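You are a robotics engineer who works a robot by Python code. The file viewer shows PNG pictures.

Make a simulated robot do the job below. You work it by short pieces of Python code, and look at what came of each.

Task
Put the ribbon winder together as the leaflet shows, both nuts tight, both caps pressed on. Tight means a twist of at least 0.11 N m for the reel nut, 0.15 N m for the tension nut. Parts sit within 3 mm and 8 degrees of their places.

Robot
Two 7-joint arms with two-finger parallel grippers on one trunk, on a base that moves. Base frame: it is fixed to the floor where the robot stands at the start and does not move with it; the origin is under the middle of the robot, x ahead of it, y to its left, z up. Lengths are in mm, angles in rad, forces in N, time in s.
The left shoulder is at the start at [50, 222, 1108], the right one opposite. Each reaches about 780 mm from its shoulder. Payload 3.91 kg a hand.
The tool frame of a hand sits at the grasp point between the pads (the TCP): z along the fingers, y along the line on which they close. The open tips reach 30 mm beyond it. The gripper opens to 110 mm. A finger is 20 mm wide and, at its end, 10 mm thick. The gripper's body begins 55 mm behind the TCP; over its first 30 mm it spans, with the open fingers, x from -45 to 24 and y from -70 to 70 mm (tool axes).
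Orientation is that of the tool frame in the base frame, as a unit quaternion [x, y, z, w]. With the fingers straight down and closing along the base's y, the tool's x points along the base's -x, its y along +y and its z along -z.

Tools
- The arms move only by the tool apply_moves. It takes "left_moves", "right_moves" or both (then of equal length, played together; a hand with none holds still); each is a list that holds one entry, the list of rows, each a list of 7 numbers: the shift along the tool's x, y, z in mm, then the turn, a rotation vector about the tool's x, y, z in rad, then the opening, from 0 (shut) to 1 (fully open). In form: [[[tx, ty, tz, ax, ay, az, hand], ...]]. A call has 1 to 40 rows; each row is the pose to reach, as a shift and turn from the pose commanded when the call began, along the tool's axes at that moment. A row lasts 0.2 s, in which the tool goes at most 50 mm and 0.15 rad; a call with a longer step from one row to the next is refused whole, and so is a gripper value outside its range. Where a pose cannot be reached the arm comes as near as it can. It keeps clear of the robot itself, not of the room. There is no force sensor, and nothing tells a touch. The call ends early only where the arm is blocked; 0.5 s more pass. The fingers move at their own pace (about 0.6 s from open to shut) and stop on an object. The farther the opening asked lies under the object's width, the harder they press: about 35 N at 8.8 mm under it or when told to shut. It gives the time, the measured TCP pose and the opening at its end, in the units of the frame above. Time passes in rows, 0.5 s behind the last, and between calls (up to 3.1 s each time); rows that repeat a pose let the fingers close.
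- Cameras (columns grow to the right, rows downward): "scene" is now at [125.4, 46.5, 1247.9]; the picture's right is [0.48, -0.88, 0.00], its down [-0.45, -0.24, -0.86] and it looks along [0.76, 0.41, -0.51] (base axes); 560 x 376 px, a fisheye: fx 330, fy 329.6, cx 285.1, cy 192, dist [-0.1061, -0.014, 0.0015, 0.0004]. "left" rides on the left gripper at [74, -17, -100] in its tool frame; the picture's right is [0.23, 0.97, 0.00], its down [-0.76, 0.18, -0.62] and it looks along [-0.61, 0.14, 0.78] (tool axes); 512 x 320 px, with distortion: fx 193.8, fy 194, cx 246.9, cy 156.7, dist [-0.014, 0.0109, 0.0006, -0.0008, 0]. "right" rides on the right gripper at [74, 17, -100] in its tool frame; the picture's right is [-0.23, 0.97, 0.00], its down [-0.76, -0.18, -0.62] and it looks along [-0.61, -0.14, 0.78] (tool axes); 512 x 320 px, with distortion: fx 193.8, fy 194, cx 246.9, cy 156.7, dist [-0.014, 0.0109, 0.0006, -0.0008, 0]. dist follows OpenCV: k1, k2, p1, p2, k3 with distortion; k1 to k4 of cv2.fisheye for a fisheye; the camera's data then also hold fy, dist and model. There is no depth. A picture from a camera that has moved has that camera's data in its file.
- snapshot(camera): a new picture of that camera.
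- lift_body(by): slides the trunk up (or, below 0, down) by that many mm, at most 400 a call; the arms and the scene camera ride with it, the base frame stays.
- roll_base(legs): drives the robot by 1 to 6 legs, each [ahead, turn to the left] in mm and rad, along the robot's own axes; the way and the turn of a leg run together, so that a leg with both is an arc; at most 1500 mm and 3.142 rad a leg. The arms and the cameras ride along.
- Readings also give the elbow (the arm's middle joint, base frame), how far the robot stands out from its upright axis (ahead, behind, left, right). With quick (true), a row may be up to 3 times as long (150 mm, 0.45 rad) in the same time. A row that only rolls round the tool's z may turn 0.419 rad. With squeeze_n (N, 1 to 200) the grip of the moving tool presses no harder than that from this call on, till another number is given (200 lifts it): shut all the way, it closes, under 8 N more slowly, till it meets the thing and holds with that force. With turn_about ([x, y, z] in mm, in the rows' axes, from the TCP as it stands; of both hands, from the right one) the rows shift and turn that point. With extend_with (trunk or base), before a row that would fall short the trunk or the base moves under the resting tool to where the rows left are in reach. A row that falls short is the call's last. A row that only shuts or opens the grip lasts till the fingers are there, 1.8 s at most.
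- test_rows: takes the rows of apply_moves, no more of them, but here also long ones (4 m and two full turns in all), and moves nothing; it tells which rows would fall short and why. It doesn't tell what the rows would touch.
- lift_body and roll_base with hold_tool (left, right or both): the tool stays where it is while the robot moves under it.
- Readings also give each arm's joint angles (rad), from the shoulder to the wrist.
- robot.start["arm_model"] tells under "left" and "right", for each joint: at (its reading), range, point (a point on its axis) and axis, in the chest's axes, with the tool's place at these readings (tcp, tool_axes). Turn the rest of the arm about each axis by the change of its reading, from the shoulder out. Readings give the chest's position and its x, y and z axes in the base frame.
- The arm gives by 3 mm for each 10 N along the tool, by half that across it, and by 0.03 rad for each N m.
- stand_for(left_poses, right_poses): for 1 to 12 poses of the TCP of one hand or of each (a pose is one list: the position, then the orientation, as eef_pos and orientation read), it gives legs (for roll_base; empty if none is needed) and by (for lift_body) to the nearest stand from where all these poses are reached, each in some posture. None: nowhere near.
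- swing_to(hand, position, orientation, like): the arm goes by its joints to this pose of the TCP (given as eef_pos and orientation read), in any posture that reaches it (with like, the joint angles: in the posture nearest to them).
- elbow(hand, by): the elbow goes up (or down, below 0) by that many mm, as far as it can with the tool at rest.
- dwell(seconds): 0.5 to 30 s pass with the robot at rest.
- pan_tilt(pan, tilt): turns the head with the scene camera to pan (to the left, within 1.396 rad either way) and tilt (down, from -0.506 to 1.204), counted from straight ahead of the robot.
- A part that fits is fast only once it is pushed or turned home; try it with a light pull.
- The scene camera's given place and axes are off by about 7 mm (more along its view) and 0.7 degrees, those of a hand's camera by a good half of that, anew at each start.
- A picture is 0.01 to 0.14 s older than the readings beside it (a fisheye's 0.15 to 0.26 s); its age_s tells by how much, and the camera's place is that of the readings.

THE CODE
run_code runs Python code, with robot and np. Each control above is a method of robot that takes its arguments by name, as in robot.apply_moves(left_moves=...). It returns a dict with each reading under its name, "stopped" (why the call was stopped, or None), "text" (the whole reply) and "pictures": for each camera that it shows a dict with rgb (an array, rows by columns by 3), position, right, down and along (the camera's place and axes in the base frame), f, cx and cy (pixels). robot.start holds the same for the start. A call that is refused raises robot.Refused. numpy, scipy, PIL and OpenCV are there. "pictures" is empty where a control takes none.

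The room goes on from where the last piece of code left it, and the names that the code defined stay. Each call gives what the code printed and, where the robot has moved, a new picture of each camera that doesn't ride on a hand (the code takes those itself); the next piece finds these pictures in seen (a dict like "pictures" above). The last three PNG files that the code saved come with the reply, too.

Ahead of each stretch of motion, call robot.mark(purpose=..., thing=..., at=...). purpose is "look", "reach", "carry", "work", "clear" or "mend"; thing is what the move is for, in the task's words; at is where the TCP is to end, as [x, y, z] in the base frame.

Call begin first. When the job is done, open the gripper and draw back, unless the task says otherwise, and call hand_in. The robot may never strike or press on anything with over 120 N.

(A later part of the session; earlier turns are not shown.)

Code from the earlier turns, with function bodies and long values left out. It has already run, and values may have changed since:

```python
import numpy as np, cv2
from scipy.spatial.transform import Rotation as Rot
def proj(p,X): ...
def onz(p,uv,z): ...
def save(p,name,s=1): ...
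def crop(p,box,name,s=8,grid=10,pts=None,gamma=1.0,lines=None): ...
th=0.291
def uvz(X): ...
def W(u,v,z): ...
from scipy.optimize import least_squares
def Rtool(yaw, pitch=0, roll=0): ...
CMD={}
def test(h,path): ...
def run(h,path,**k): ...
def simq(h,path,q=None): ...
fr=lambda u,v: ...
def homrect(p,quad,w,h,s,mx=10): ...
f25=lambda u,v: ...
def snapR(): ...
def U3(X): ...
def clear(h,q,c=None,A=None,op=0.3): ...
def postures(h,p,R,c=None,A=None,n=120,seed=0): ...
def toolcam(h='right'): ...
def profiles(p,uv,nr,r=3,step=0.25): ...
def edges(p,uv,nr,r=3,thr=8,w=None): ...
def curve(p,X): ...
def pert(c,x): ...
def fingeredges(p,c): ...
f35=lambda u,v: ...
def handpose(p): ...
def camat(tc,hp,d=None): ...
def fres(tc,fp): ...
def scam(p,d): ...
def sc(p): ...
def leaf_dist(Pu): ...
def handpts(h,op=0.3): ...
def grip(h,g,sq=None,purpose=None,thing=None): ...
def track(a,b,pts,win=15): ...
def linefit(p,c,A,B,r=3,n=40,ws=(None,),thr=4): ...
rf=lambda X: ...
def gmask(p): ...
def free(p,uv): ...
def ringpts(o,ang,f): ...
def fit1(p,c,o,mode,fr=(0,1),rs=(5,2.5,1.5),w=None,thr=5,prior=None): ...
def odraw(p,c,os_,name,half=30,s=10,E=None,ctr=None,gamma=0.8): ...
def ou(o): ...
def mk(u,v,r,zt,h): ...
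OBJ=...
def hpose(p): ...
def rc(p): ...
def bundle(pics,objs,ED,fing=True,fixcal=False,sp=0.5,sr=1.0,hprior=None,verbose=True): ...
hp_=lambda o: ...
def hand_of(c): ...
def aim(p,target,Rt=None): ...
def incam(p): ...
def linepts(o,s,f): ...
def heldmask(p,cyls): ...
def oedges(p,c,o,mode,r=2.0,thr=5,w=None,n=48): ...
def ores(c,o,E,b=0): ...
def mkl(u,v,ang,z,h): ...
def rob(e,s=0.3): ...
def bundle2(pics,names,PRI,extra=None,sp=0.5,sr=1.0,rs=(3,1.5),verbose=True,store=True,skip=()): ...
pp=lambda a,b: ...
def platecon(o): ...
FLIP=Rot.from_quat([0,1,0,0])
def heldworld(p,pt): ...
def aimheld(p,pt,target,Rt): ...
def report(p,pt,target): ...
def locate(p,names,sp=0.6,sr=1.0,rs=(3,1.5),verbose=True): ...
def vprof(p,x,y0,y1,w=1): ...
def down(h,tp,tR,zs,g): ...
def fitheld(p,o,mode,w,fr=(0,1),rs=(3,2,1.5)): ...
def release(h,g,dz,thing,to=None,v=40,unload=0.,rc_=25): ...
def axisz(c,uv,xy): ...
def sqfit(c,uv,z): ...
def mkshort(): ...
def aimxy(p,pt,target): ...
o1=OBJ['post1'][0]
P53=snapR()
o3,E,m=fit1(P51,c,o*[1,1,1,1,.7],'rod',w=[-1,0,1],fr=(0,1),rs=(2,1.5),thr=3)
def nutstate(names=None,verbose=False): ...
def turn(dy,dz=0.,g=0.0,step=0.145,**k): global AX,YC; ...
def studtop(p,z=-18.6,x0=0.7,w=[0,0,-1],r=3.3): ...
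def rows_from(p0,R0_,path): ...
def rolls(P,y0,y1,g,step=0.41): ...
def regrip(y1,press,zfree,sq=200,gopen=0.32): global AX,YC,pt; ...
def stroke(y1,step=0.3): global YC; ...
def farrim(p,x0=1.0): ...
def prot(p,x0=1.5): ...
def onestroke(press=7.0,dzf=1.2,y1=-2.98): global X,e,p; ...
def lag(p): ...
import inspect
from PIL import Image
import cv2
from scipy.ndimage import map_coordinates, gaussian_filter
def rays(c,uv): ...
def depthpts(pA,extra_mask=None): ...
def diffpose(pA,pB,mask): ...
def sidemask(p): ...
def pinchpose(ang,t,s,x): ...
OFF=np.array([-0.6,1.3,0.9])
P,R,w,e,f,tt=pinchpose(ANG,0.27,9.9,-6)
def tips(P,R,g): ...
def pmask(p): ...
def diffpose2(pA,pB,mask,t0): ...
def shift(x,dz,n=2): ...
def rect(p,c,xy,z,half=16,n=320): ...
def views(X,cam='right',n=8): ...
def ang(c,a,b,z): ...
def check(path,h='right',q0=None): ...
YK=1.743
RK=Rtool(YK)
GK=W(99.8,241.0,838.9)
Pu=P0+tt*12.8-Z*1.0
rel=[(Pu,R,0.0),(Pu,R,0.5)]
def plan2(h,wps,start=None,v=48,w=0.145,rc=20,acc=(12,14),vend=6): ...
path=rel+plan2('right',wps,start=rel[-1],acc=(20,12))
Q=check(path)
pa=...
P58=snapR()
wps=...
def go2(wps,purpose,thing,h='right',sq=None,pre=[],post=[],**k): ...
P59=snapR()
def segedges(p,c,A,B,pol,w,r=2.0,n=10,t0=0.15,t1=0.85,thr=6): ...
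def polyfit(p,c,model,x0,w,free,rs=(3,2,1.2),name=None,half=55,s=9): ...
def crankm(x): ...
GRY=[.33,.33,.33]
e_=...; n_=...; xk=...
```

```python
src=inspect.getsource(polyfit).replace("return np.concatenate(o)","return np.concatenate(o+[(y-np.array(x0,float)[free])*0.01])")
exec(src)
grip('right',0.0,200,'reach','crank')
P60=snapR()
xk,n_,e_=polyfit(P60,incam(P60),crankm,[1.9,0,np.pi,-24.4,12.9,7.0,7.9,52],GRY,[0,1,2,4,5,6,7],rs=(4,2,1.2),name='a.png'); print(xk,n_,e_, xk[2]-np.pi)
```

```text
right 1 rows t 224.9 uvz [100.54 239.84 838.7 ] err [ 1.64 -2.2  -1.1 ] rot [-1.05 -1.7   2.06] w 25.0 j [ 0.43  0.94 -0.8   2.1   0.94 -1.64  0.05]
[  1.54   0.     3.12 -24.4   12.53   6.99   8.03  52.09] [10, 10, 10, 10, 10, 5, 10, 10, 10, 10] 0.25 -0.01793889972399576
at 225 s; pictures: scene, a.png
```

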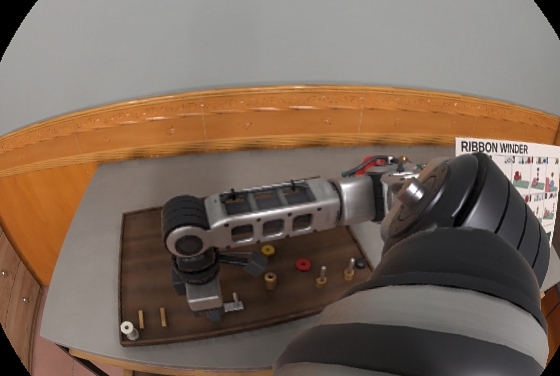

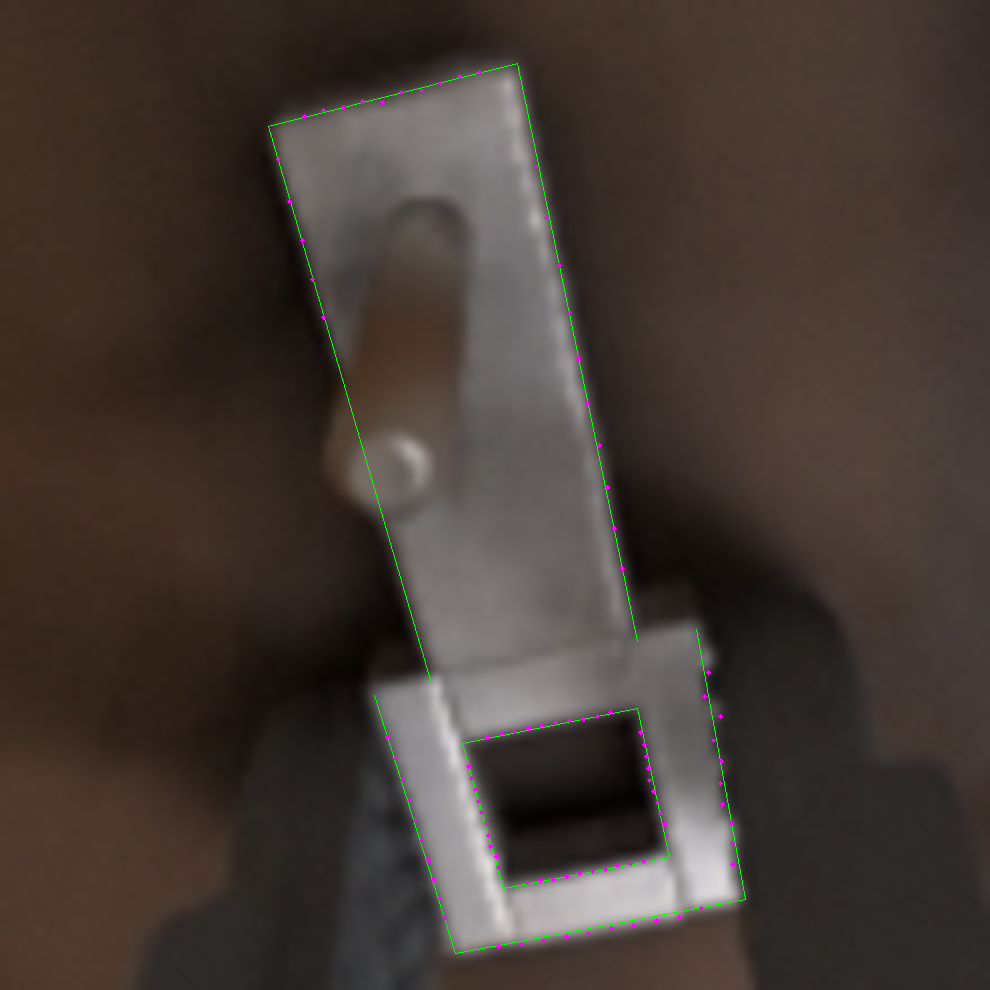

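```python
ci=incam(P60)
# wall height from the far inner wall
q=proj(ci,np.array([[1.6+7,0,-24.4],[1.6+7,0,-31.4],[1.6+7,0,-32.4]])); print(q)
col=map_coordinates(P60['rgb'].astype(float).mean(2),[np.linspace(q[0,1],q[0,1]-10,21),np.linspace(q[0,0],q[0,0]-0.5,21)],order=3); print(np.c_[np.linspace(q[0,1],q[0,1]-10,21),col].T)
ptk=np.array([1.6,0,-31.3]); YP=1.676-3.127; RP=Rtool(YP)
def tcp_for(X,R,pt): return np.array(X)-(R*FLIP.inv()).apply(pt)
BOSS=W(416.1,-134.4,0)
Pk=tcp_for(BOSS+[0,0,884.5],RP,ptk)+OFF
cp=CMD['right'][0]
wps=[(cp+[0,0,40],RK,0),(W(125,200,925),Rtool(YK-0.35),0),(W(270,30,948),Rtool(0.15),0),(Pk+[0,0,30]+W(-14,16,0)-W(0,0,0),Rtool(YP+0.15),0),(Pk+[0,0,16],RP,0),(Pk,RP,0)]
path=plan2('right',wps,acc=(14,8),vend=5,rc=15); Q=check(path)
for x in path[:4]+path[-6:]: print(uvz(x[0]))
```

```text
[[251.72 137.51]
 [251.53 132.5 ]
 [251.51 131.82]]
[[137.51 137.01 136.51 136.01 135.51 135.01 134.51 134.01 133.51 133.01 132.51 132.01 131.51 131.01 130.51 130.01 129.51 129.01 128.51 128.01 127.51]
 [129.69  84.19  50.47  33.04  30.76  34.65  36.21  35.06  32.48  29.47  26.37  21.1   12.5    5.22   3.59   5.63   8.49  11.86  15.81  19.51  22.12]]
26 rows; every row is in reach | clear [ 53.  63. 129. 104.] | j7 0.06 1.59 | end [ 0.25  1.71 -0.86  0.98  2.05 -1.16  1.59] | ik err 0.0
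[ 99.6  242.42 851.8 ]
[100.67 240.63 876.88]
[109.38 226.08 897.2 ]
[119.75 208.77 915.64]
[371.19 -81.7  947.  ]
[384.09 -95.94 946.87]
[ 397.08 -110.3   946.37]
[ 409.84 -124.69  938.56]
[ 415.7  -131.39  925.2 ]
[ 415.71 -131.39  916.7 ]
at 225 s; pictures: scene
```

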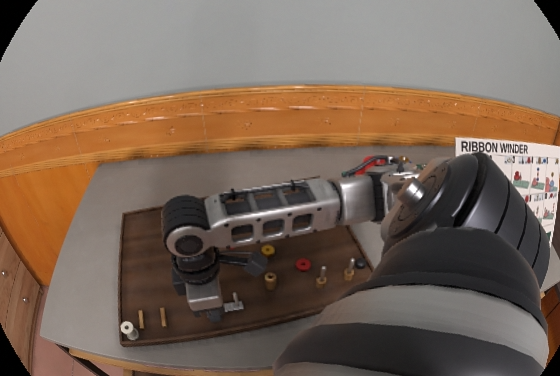

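```python
ptk=np.array([1.4,0,-31.9]); Pk=tcp_for(BOSS+[0,0,884.5],RP,ptk)+OFF
wps=[(cp+[0,0,40],RK,0),(W(125,200,925),Rtool(YK-0.35),0),(W(270,30,950),Rtool(0.15),0),(Pk+[0,0,34]+W(-14,16,0)-W(0,0,0),Rtool(YP+0.15),0),(Pk+[0,0,24],RP,0),(Pk,RP,0)]
go2(wps,'carry','crank',acc=(14,5),vend=5,rc=10)
P61=snapR(); save(P61,'b.png',3)
xk,n_,e_=polyfit(P61,incam(P61),crankm,[1.6,0,np.pi,-24.4,12.9,7.0,7.9,52],[0,.5,.5],[0,1,2,4,5,6,7],rs=(2,1.2),name='a.png'); print(xk,n_,e_, xk[2]-np.pi)
```

```text
right 27 rows t 230.8 uvz [ 415.67 -132.11  915.9 ] err [ 0.09 -0.52 -1.4 ] rot [ 0.58 -2.77  0.63] w 25.0 j [ 0.16  1.73 -0.82  0.99  2.1  -1.13  1.58]
[  1.54  -0.23   3.12 -24.4   12.54   6.96   8.22  52.11] [10, 7, 9, 10, 10, 5, 10, 10, 10, 10] 0.29 -0.02501386718195242
at 231 s; pictures: scene, b.png, a.png
```

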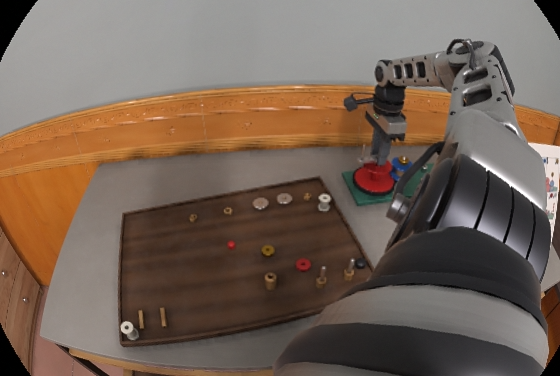

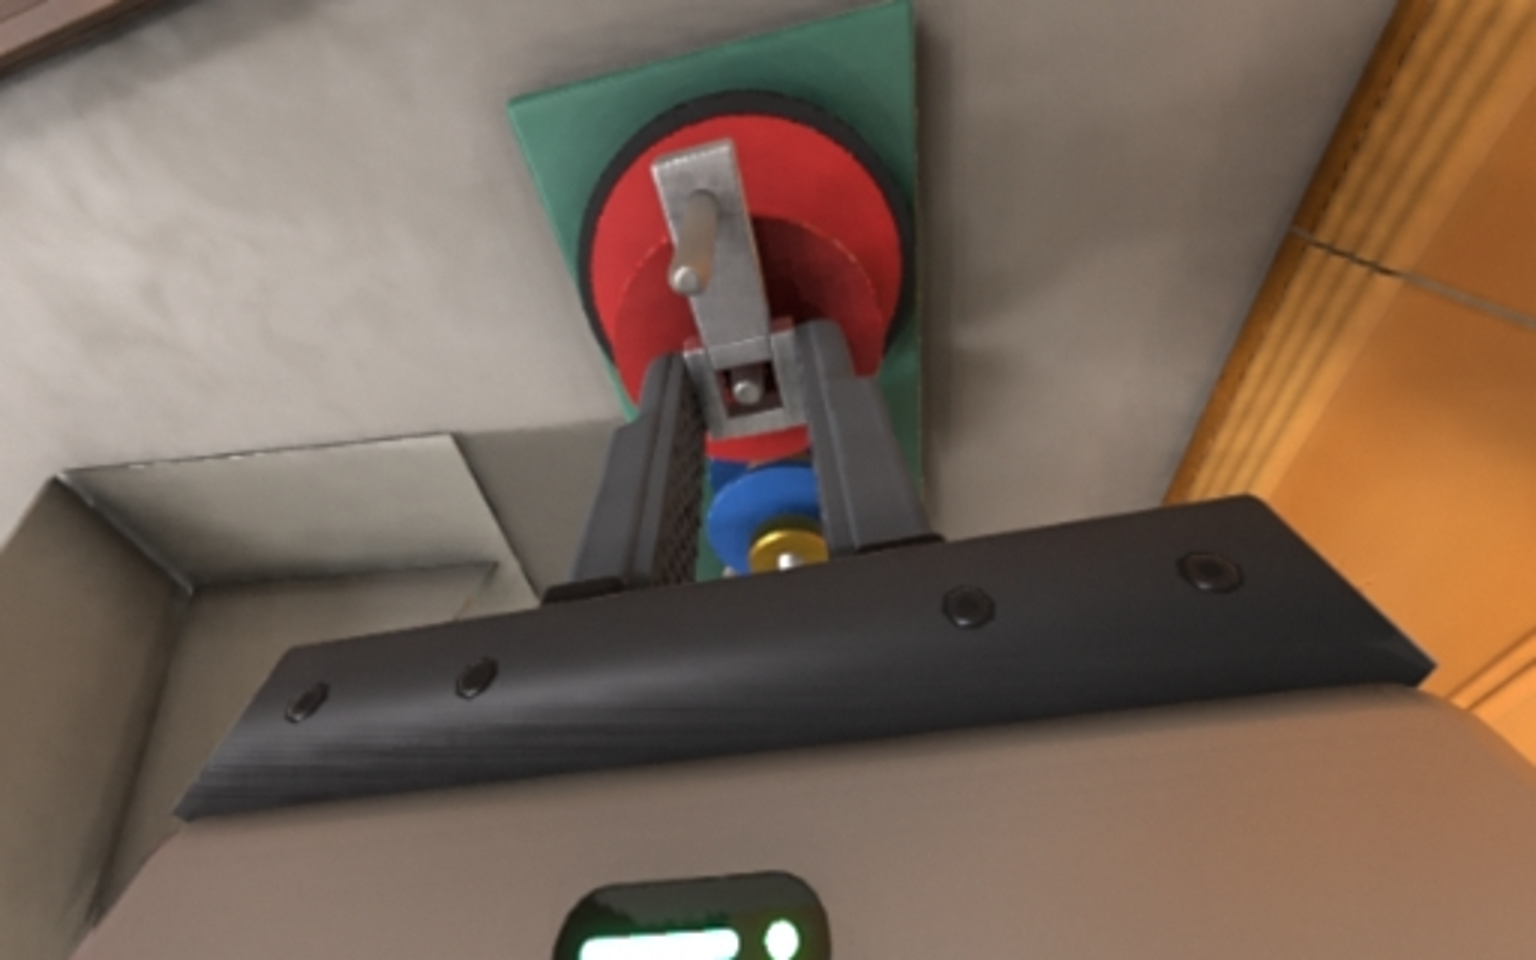

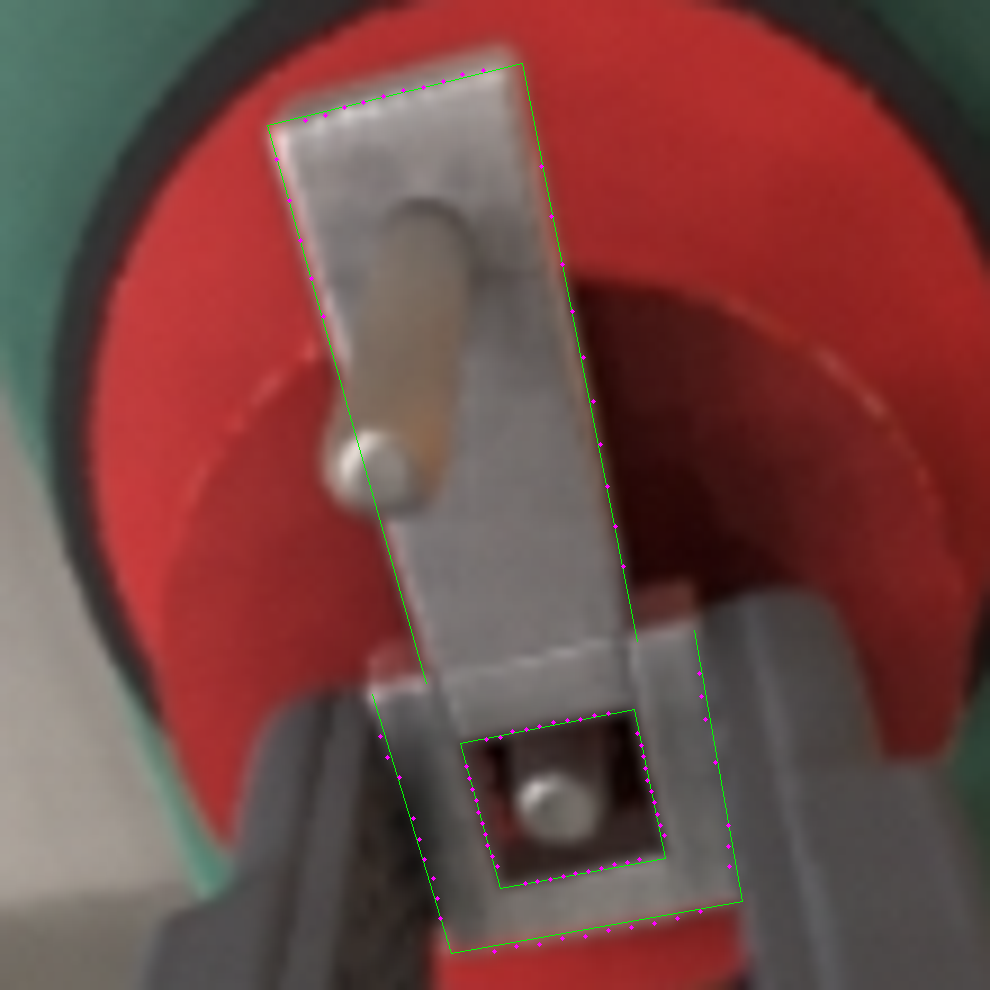

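```python
def addmask(p,polys):
    heldmask(p,[np.array([0,0,1.,-25,1.])])
    key=[k for k in p if 'mask' in k]; 
    for pl in polys: cv2.fillPoly(p[key[0]].view(np.uint8) if p[key[0]].dtype==bool else p[key[0]],[np.array(pl,np.int32)],1)
    return key
heldmask(P61,[np.array([1.5,0,18,-24.4,8.]),np.array([-20,0,10,-24.4,8.]),np.array([-33,0,10,-24.4,8.]),np.array([-44,0,11.5,-24.4,8.]),np.array([-41,0,5,16,40.])])
LM=['flangeM','wdiscM','bdU','eF1','eB1','eL']
c=locate(P61,LM); hp,hR=hand_of(c); print(uvz(hp),(hR*RP.inv()).as_rotvec()*1000)
ci=incam(P61); print([k for k in P61])
def toH(X,c): hp,hR=hand_of(c); return (hR*FLIP.inv()).inv().apply(np.array(X)-hp)
x0_,y0_=proj(ci,np.array([crankm(xk)[0][0]]))[0]-(np.array([452,953])/9-0.5); print(x0_,y0_)
pu=np.array([x0_+557/9-0.5,y0_+809/9-0.5]); Xp=onz(c,pu,892); print('post top',uvz(Xp),toH(Xp,c))
for n in ['flangeM','wdiscM']:
    o,mode,w_=OBJ[n]; o2,E,m=fit1(P61,c,o,mode,fr=(0,1),w=w_,rs=(2,1.5)); print(n,ou(o2),len(E[0]),toH(np.r_[o2[:2],881],c))
o2,E,m=fit1(P61,c,mk(416,-134.4,54.57,829.4,10.7),'sil',fr=(0,1),w=[-0.3,1,0.3],rs=(2,1.5)); print('tyre',ou(o2),len(E[0]),toH(np.r_[o2[:2],881],c))
print('boss',toH(BOSS+[0,0,881],c))
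```

```text
located [ 0.79 -0.01  0.19  0.12 -0.21  0.72] [('wdiscM', 29, -0.01), ('eF1', 48, -0.04), ('eB1', 43, 0.14), ('eL', 56, 0.03)]
[ 416.18 -132.36  916.35] [ 0.55 -3.54  0.37]
['position', 'right', 'down', 'along', 'f', 'cx', 'cy', 'fy', 'dist', 'model', 'age_s', 'rgb', 'st', 'cam', 'cmd', '_m', '_f', '_s', 'cal']
186.9324472092759 40.9534051747967
post top [ 415.48 -134.44  892.  ] [  1.95  -1.02 -24.35]
flangeM [ 416.37 -134.59   35.88  873.45    4.  ] 10 [  2.2   -0.19 -35.35]
wdiscM [ 416.01 -134.52   49.92  829.73    0.  ] 29 [  2.09  -0.55 -35.35]
tyre [ 416.38 -134.4    54.57  829.4    10.7 ] 40 [  2.02  -0.16 -35.35]
boss [  1.98  -0.44 -35.35]
at 231 s; pictures: none, as the robot has not moved
```

```python
def hshift(dx,dy,dz=0.,R_=None):
    R_=R_ or CMD['right'][1]; return (R_*FLIP.inv()).apply([dx,dy,dz])
def seq(pts,purpose,thing,R_=None,g=None,**k):
    R_=R_ or CMD['right'][1]; g=CMD['right'][2] if g is None else g
    path=[(np.array(x,float),R_,g) for x in pts]; t=test('right',path)
    if 'every row' not in t: raise Exception(t)
    robot.mark(purpose=purpose,thing=thing,at=[float(x) for x in pts[-1]]); return run('right',path,**k)
b=CMD['right'][0]+hshift(0.7,-0.3)
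seq([b-[0,0,1],b-[0,0,3.5],b-[0,0,7]],'carry','crank')
P62=snapR(); heldmask(P62,[np.array([1.5,0,18,-24.4,8.]),np.array([-20,0,10,-24.4,8.]),np.array([-33,0,10,-24.4,8.]),np.array([-44,0,11.5,-24.4,8.]),np.array([-41,0,5,16,40.])])
c=locate(P62,LM); hp,hR=hand_of(c); print(uvz(hp),'cmd-act',CMD['right'][0]-hp,'boss',toH(BOSS+[0,0,881],c))
xk,n_,e_=polyfit(P62,incam(P62),crankm,[1.6,0,np.pi,-24.4,12.9,7.0,7.9,52],[0,.5,.5],[0,1,2,4,5,6,7],rs=(2,1.2),name='a.png'); print(xk,n_,e_, xk[2]-np.pi)
```

```text
right 3 rows t 231.8 uvz [ 415.74 -134.33  910.6 ] err [ 0.79 -1.86  0.3 ] rot [ 2.25 -3.87  2.3 ] w 25.0 j [ 0.16  1.71 -0.82  0.98  2.1  -1.12  1.57]
located [ 0.27  0.44 -0.67  0.28 -0.07 -0.28] [('wdiscM', 29, -0.01), ('eF1', 47, -0.17), ('eB1', 52, -0.22), ('eL', 54, 0.02)]
[ 416.18 -133.15  909.51] cmd-act [-0.87  0.61  0.79] boss [  1.21  -0.33 -28.51]
[  1.4    0.1    3.13 -24.4   13.09   6.8    8.17  51.94] [10, 4, 8, 10, 10, 5, 6, 10, 10, 10] 0.34 -0.016163027132322316
at 232 s; pictures: scene, a.png
```

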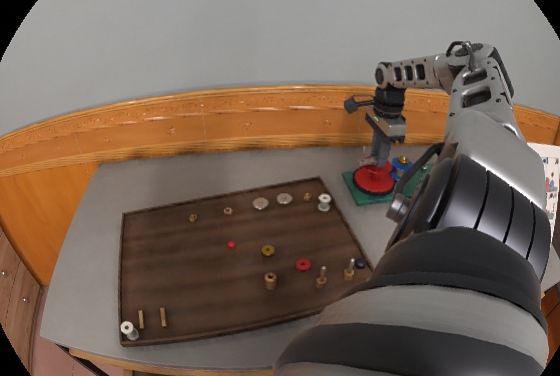

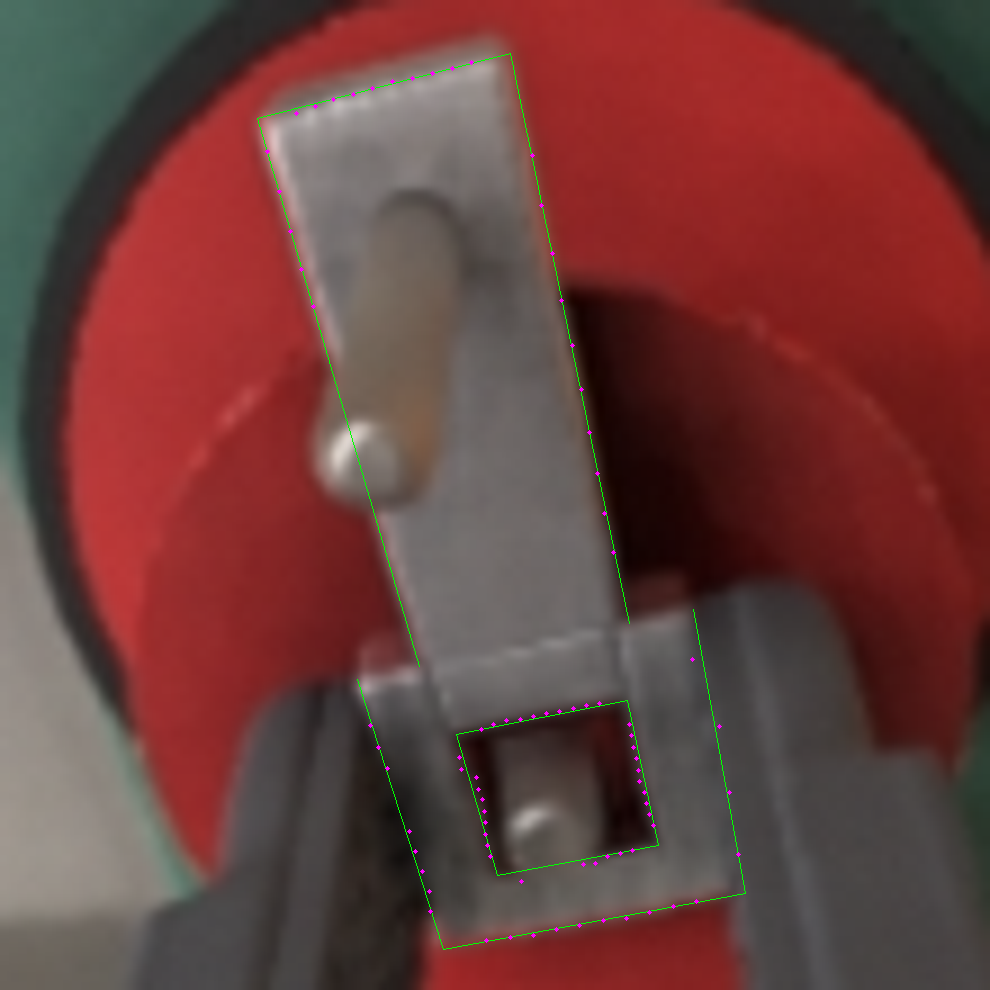

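```python
b=CMD['right'][0].copy()
seq([b-[0,0,4],b-[0,0,7]],'carry','crank')
KM=[np.array([1.5,0,18,-24.4,8.]),np.array([-20,0,10,-24.4,8.]),np.array([-33,0,10,-24.4,8.]),np.array([-44,0,11.5,-24.4,8.]),np.array([-41,0,5,16,40.])]
P63=snapR(); heldmask(P63,KM)
c=locate(P63,LM); hp,hR=hand_of(c); print(uvz(hp),'cmd-act',CMD['right'][0]-hp,'boss',toH(BOSS+[0,0,881],c))
xk,n_,e_=polyfit(P63,incam(P63),crankm,[1.6,0,np.pi,-24.4,12.9,7.0,7.9,52],[0,.5,.5],[0,1,2,4,5,6,7],rs=(2,1.2),name='a.png'); print(xk,n_,e_, xk[2]-np.pi)
crop(P53,(410,60,512,130),'b.png',s=10,gamma=0.8)
crop(P53,(140,55,210,125),'c.png',s=12,gamma=0.6)
```

```text
right 2 rows t 232.4 uvz [ 414.89 -132.3   905.5 ] err [-0.61 -0.16  2.2 ] rot [ 2.25 -3.87  2.3 ] w 25.0 j [ 0.16  1.7  -0.82  0.97  2.09 -1.12  1.57]
located [ 0.74 -1.11 -0.38 -0.05 -0.19 -0.46] [('wdiscM', 29, -0.04), ('eF1', 46, -0.19), ('eB1', 56, -0.21), ('eL', 55, -0.03)]
[ 416.1  -132.92  905.1 ] cmd-act [-0.73  0.4  -1.8 ] boss [  1.44  -0.29 -24.1 ]
[  1.51  -0.01   3.12 -24.4   13.     7.05   8.17  52.08] [10, 3, 8, 10, 10, 5, 5, 10, 10, 10] 0.28 -0.018581219009381922
at 232 s; pictures: scene, a.png, b.png, c.png
```

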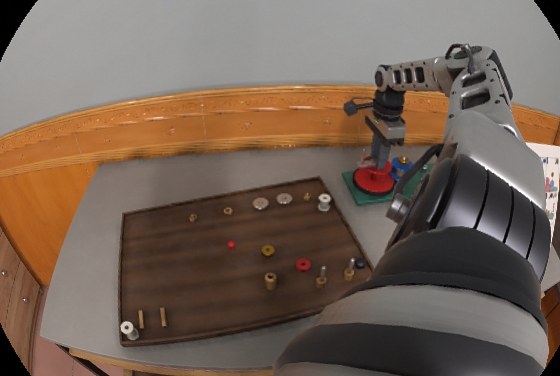

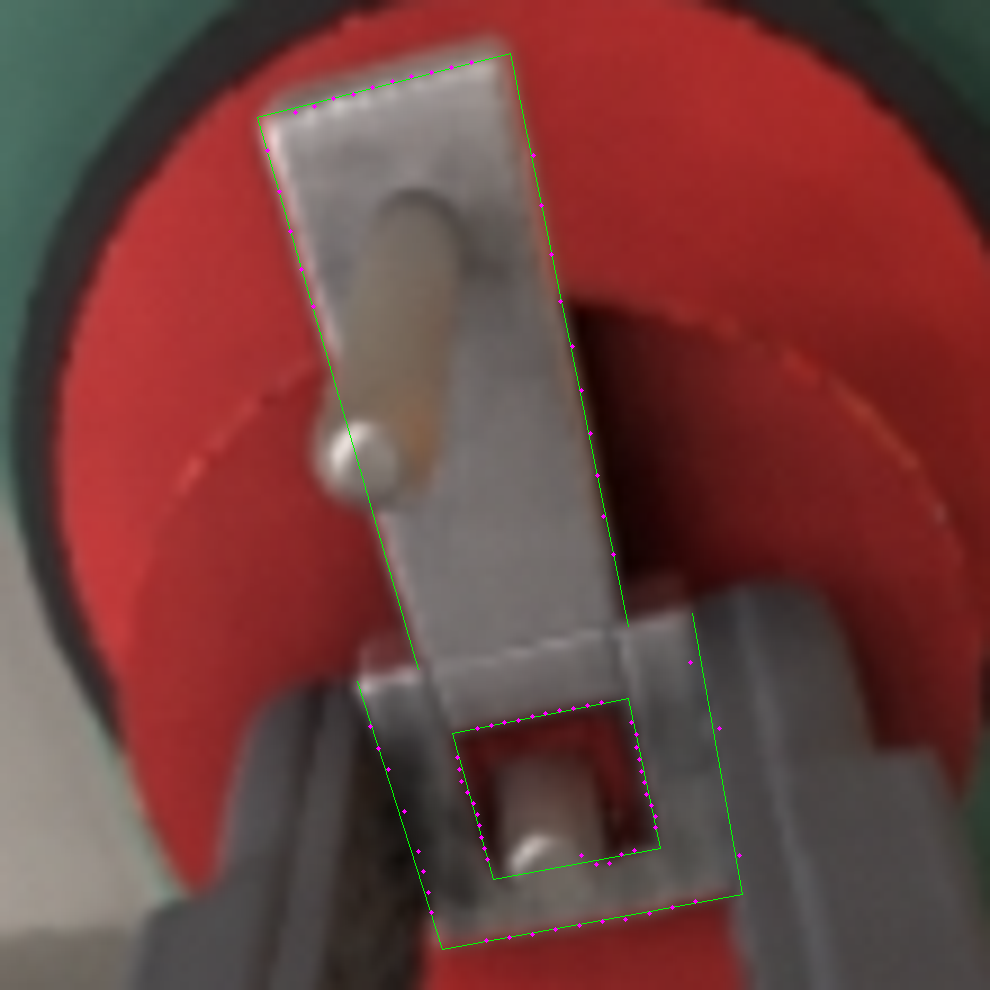

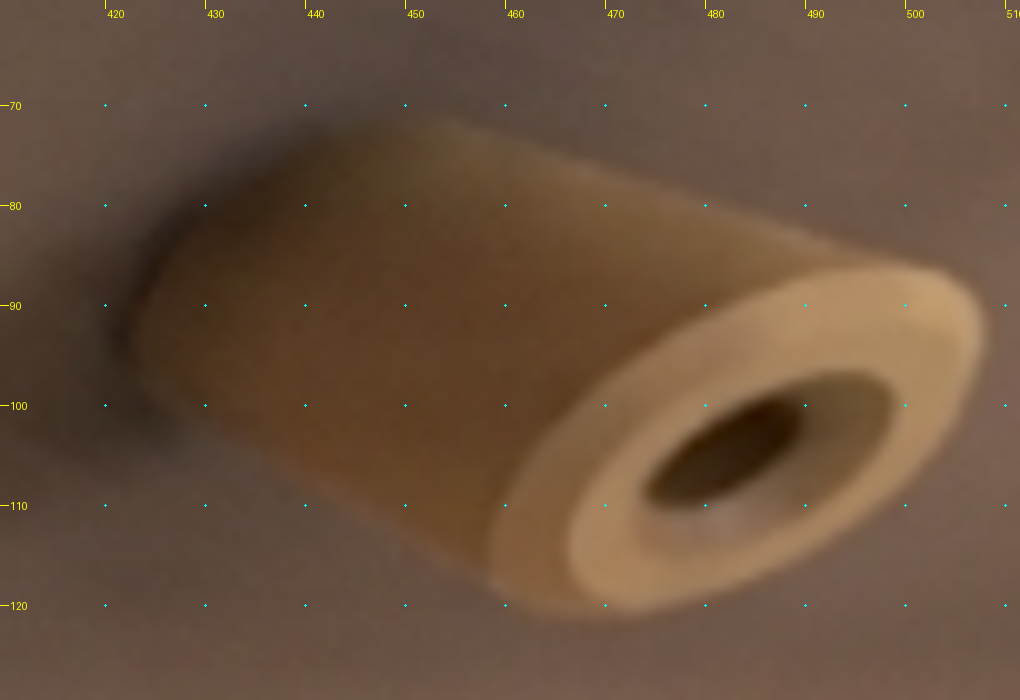

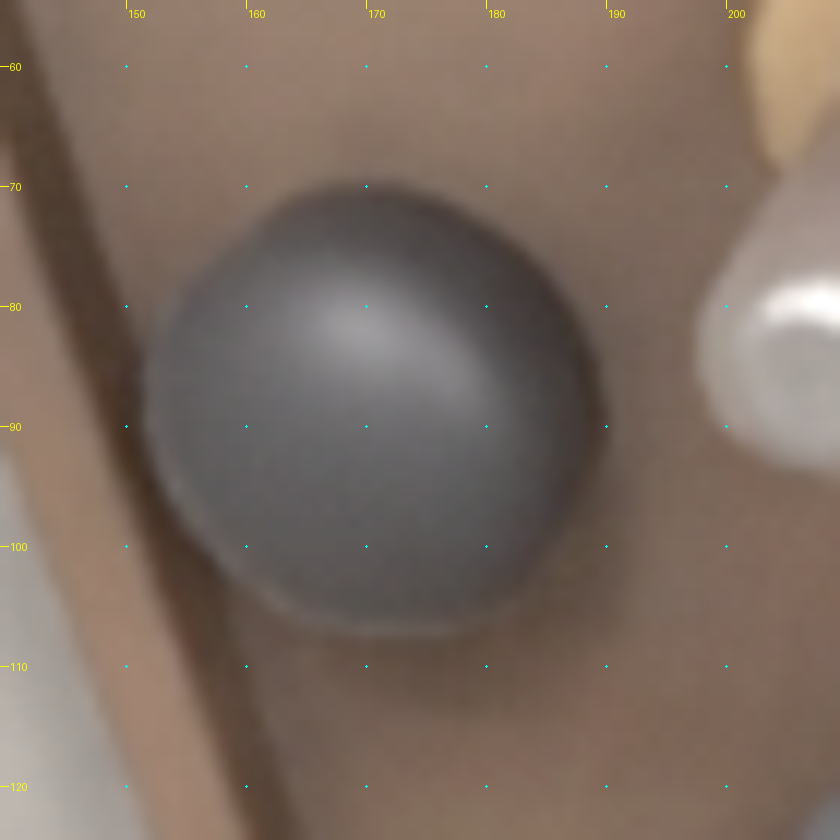

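```python
c53=rc(P53)
for z in (836.6,837.6): print(uvz(onz(c53,(483.3,105.3),z)))
cp,cR,_=CMD['right']
rel=[(cp+[0,0,2.5],cR,0.36),(cp+[0,0,2.5],cR,0.36)]
go2([(cp+[0,0,58],cR,0.36)],'clear','crank',pre=rel,acc=(25,40),vend=8)
P64=snapR()
YH=-0.7; RH=Rtool(YH); GH=W(151.4,137.0,849.5)
go2([(W(385,-105,968),Rtool(-1.4),0.33),(W(170,118,915),Rtool(YH-0.05),0.31),(GH+OFF+[0,0,36],RH,0.31),(GH+OFF,RH,0.31)],'reach','wooden handle',acc=(25,12))
P65=snapR(); save(P64,'a.png',2); save(P65,'b.png',3)
```

```text
[151.56 138.08 836.6 ]
[151.33 136.74 837.6 ]
right 5 rows t 233.9 uvz [ 415.03 -132.86  961.4 ] err [-0.31 -0.66  0.1 ] rot [ 2.25 -3.87  2.3 ] w 39.7 j [ 0.19  1.82 -0.83  1.03  2.14 -1.2   1.57]
right 12 rows t 236.6 uvz [151.08 136.39 849.2 ] err [ 0.47 -1.98 -1.2 ] rot [-0.41 -1.96 -1.87] w 33.9 j [-0.89  1.91  0.17  2.2   1.26 -0.85  2.54]
at 237 s; pictures: scene, a.png, b.png
```

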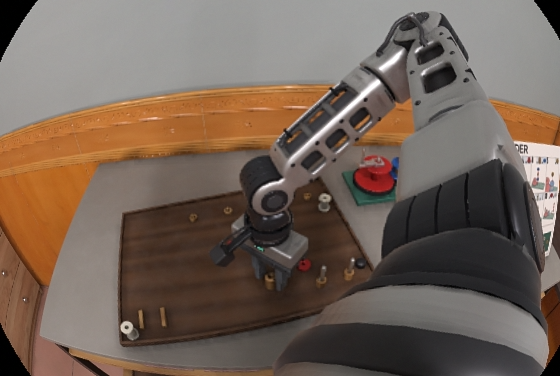

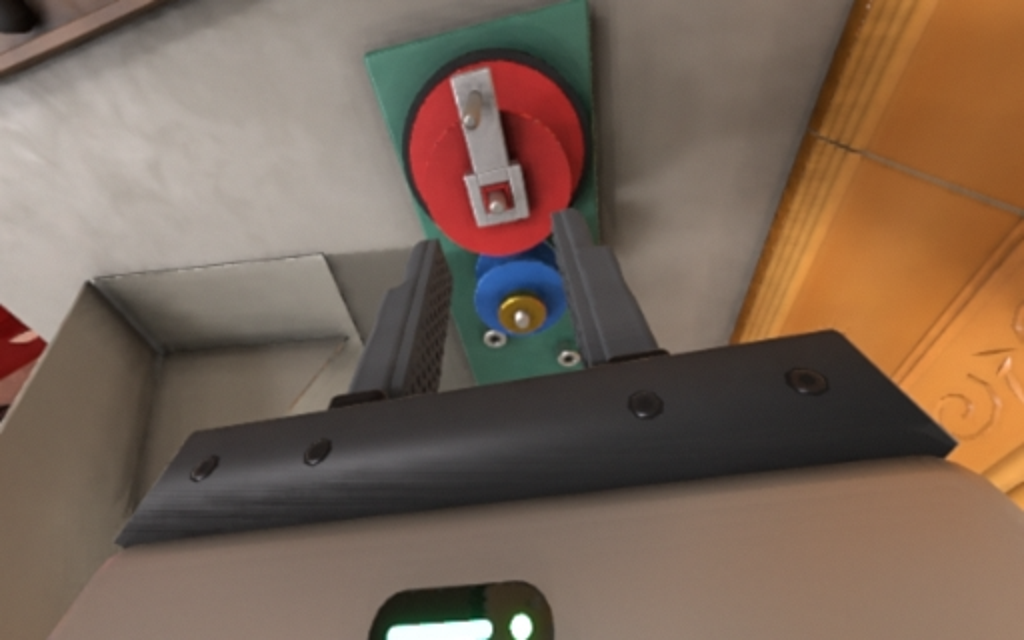

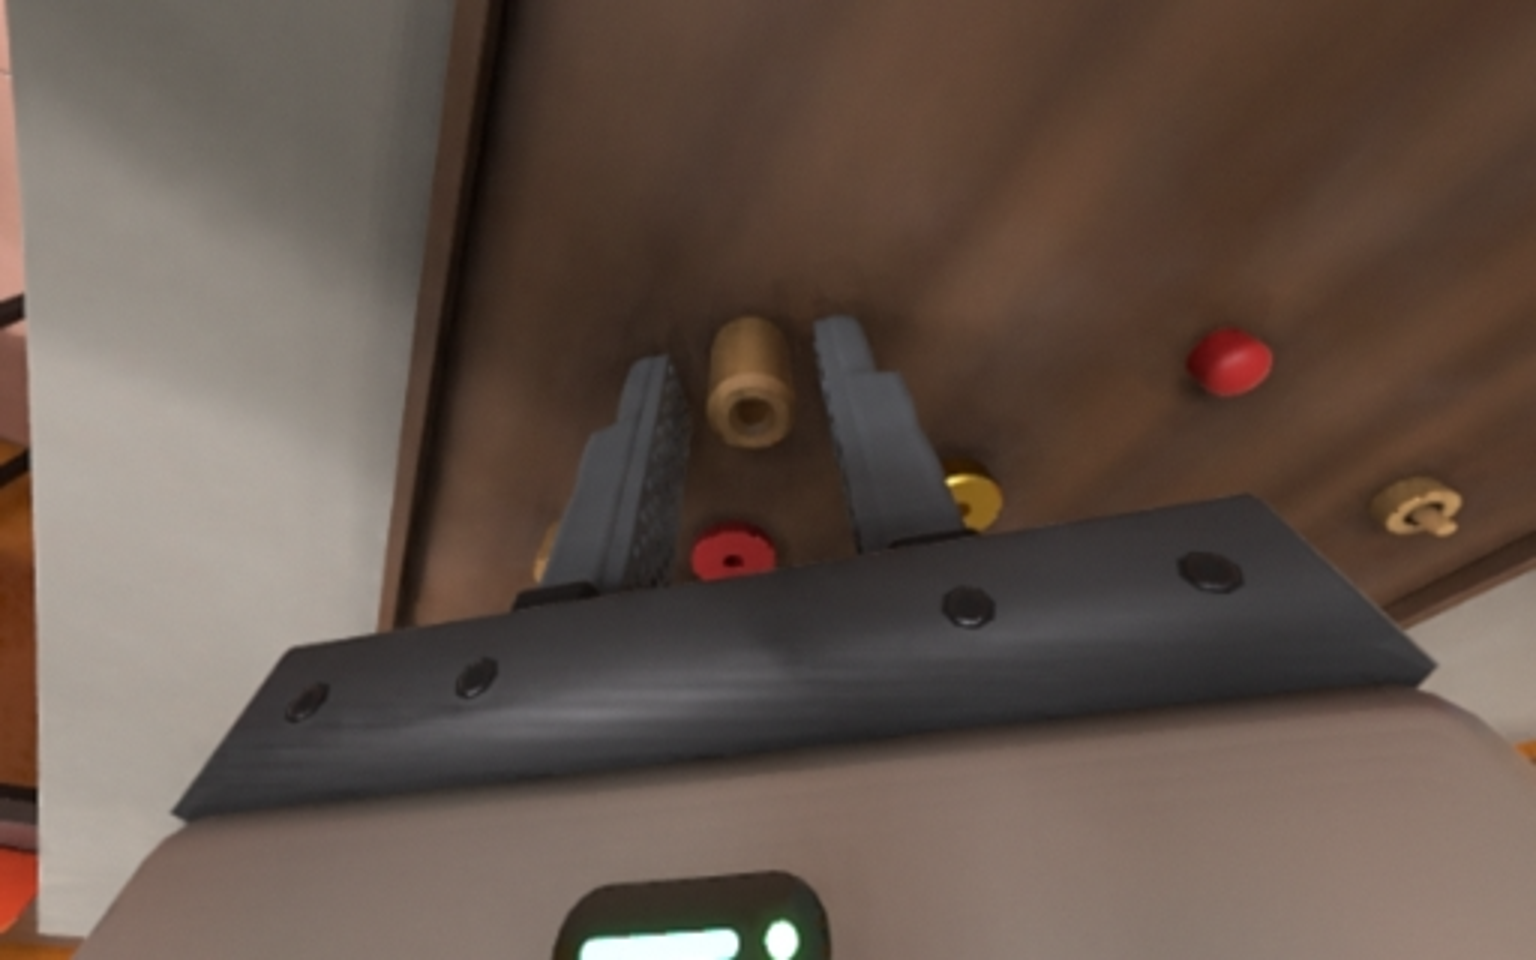

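```python
grip('right',0.0,200,'reach','wooden handle')
P66=snapR()
oh=np.array([0,0,9.9,-13.5,27.5])
o1,E=fitheld(P65,oh,'sil',[1,0.3,-0.8],fr=(0,1,2)); odraw(P65,incam(P65),[o1],'a.png',half=30,s=12,E=E)
o2,E=fitheld(P66,o1,'sil',[1,0.3,-0.8],fr=(0,1))
o3,E3=fitheld(P66,np.array([o2[0],o2[1],5.2,-11.7,0]),'top',[-.33,-.33,-.33],fr=(0,1,2),rs=(1.5,1)); odraw(P66,incam(P66),[o2,o3],'b.png',half=30,s=12,E=E)
c64=locate(P64,LM+['s1','s2']); 
xw,n_,e_=polyfit(P64,c64,crankm,[BOSS[0],BOSS[1],1.676+th,881.3,13,7.0,8,52],[0,.5,.5],[0,1,2],rs=(2,1.2),name='c.png',half=35,s=14); print(uvz(np.r_[xw[:2],0]),xw[2]-th,n_,e_)
```

```text
right 1 rows t 237.2 uvz [151.69 137.35 848.7 ] err [ 0.77 -0.88 -1.7 ] rot [-0.41 -1.96 -1.87] w 17.6 j [-0.88  1.91  0.16  2.2   1.26 -0.85  2.54]
Traceback (most recent call last):
  File "code131", line 4, in <module>
    o1,E=fitheld(P65,oh,'sil',[1,0.3,-0.8],fr=(0,1,2)); odraw(P65,incam(P65),[o1],'a.png',half=30,s=12,E=E)
         ~~~~~~~^^^^^^^^^^^^^^^^^^^^^^^^^^^^^^^^^^^^^^
  File "code61", line 5, in fitheld
    o2,E,m=fit1(p,incam(p),o,mode,fr=fr,w=w,rs=rs,thr=3); print(mode,o2,len(E[0]),round(m,2)); return o2,E
                                                                            ~^^^
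TypeError: 'NoneType' object is not subscriptable
at 237 s; pictures: scene
```

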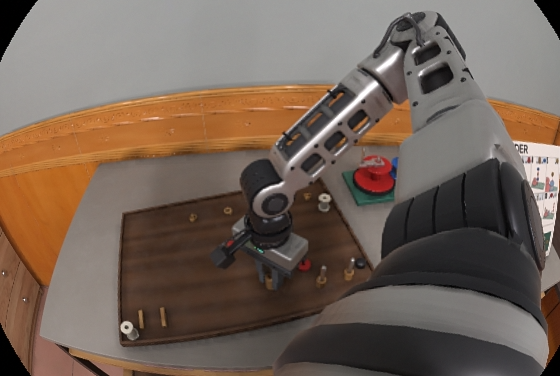

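```python
o1,E=fitheld(P65,oh,'sil',[-0.6,-0.4,0],fr=(0,1,2)); odraw(P65,incam(P65),[o1],'a.png',half=30,s=12,E=E)
o2,E=fitheld(P66,o1,'sil',[-0.6,-0.4,0],fr=(0,1))
o3,E3=fitheld(P66,np.array([o2[0],o2[1],5.2,-11.7,0]),'top',[.33,.33,.33],fr=(0,1,2),rs=(1.5,1)); odraw(P66,incam(P66),[o2,o3],'b.png',half=30,s=12,E=E)
c64=locate(P64,LM+['s1','s2']); 
xw,n_,e_=polyfit(P64,c64,crankm,[BOSS[0],BOSS[1],1.676+th,881.3,13,7.0,8,52],[0,.5,.5],[0,1,2],rs=(2,1.2),name='c.png',half=35,s=14); print(uvz(np.r_[xw[:2],0]),xw[2]-th,n_,e_)
```

```text
sil [  0.67   0.41  10.11 -13.5   27.5 ] 46 0.15
sil [  0.42  -0.1   10.11 -13.5   27.5 ] 24 0.12
top [  0.83  -0.14   5.41 -11.7    0.  ] 20 0.06
located [ 0.37 -0.68 -0.54 -0.01 -0.3  -0.5 ] [('flangeM', 20, 0.22), ('wdiscM', 40, -0.05), ('bdU', 39, 0.31), ('eF1', 60, -0.25), ('eB1', 49, 0.01), ('eL', 53, -0.03), ('s1', 28, -0.0)]
[ 415.97 -134.1     0.  ] 1.6717238486482506 [10, 10, 10, 10, 10, 5, 6, 10, 10, 10] 0.27
at 237 s; pictures: a.png, b.png, c.png
```

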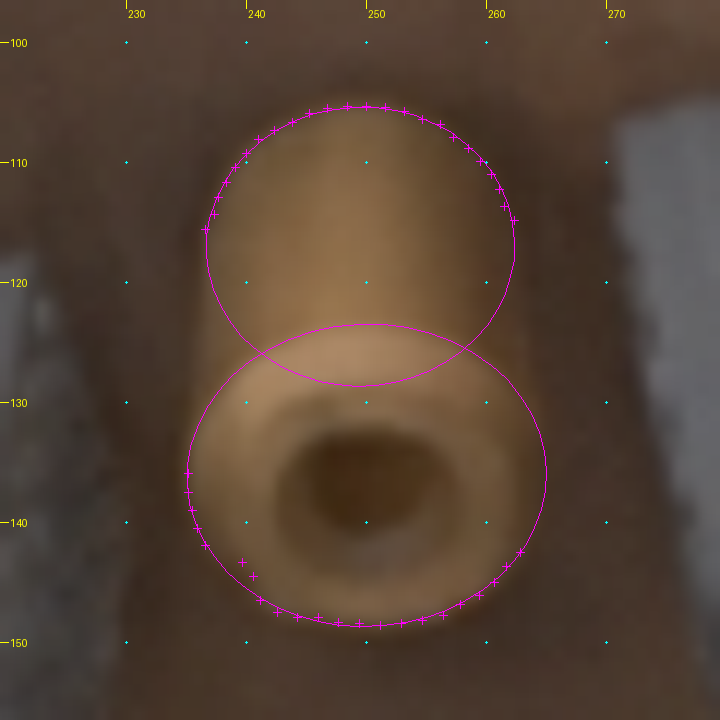

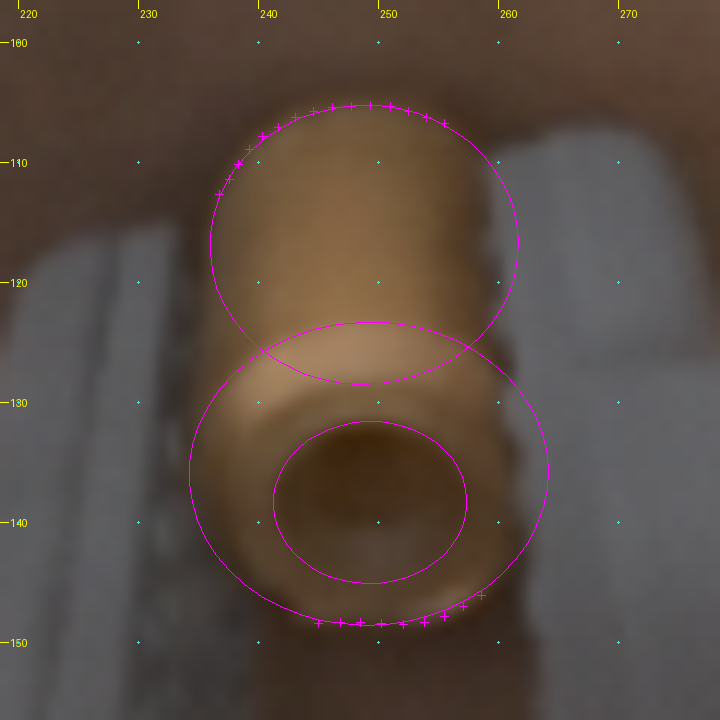

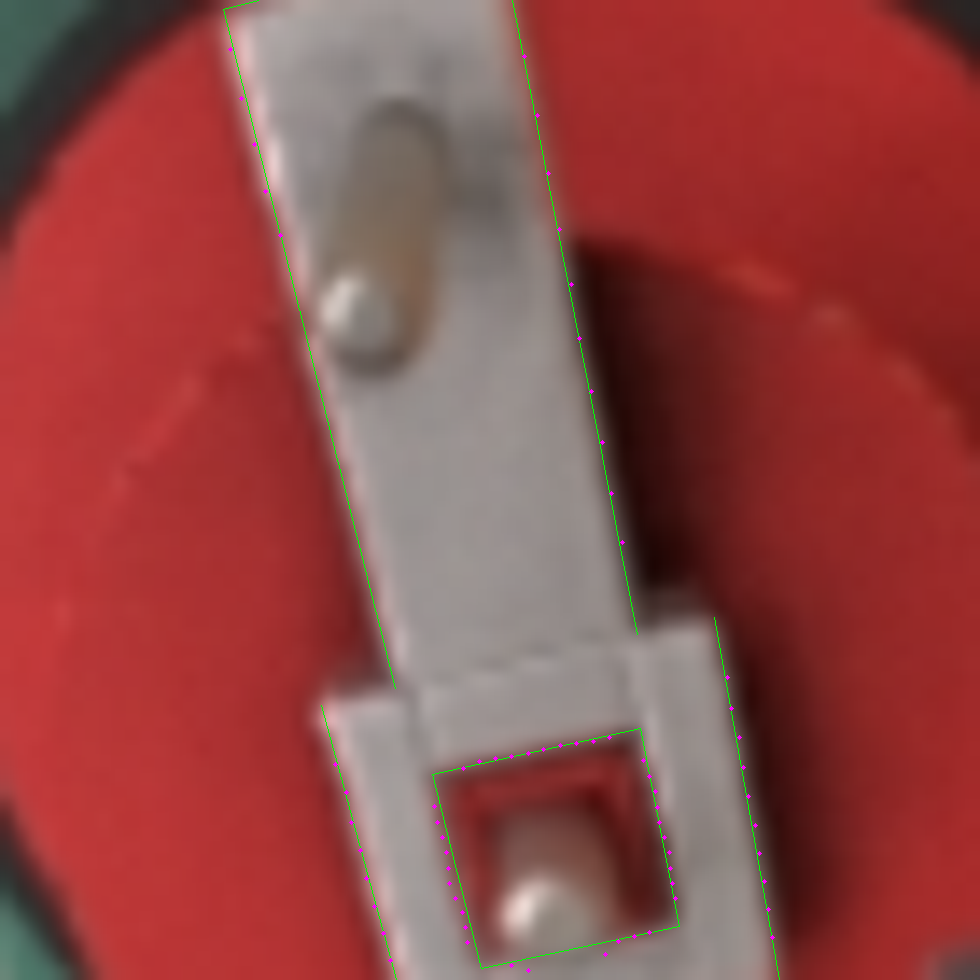

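```python
d_=np.array([np.cos(xw[2]),np.sin(xw[2])]); c63=locate(P63,LM,verbose=False)
outs=[]
for p_,c_ in [(P63,c63),(P64,c64)]:
    o=np.r_[xw[:2]+d_*42,3.0,920,38.7]
    odraw(p_,c_,[o],'t.png',half=24,s=16); outs.append(np.array(Image.open('t.png')))
Image.fromarray(np.hstack(outs)).save('a.png'); print(uvz(np.r_[o[:2],0]))
```

```text
[411.73 -92.31   0.  ]
at 237 s; pictures: t.png, a.png
```

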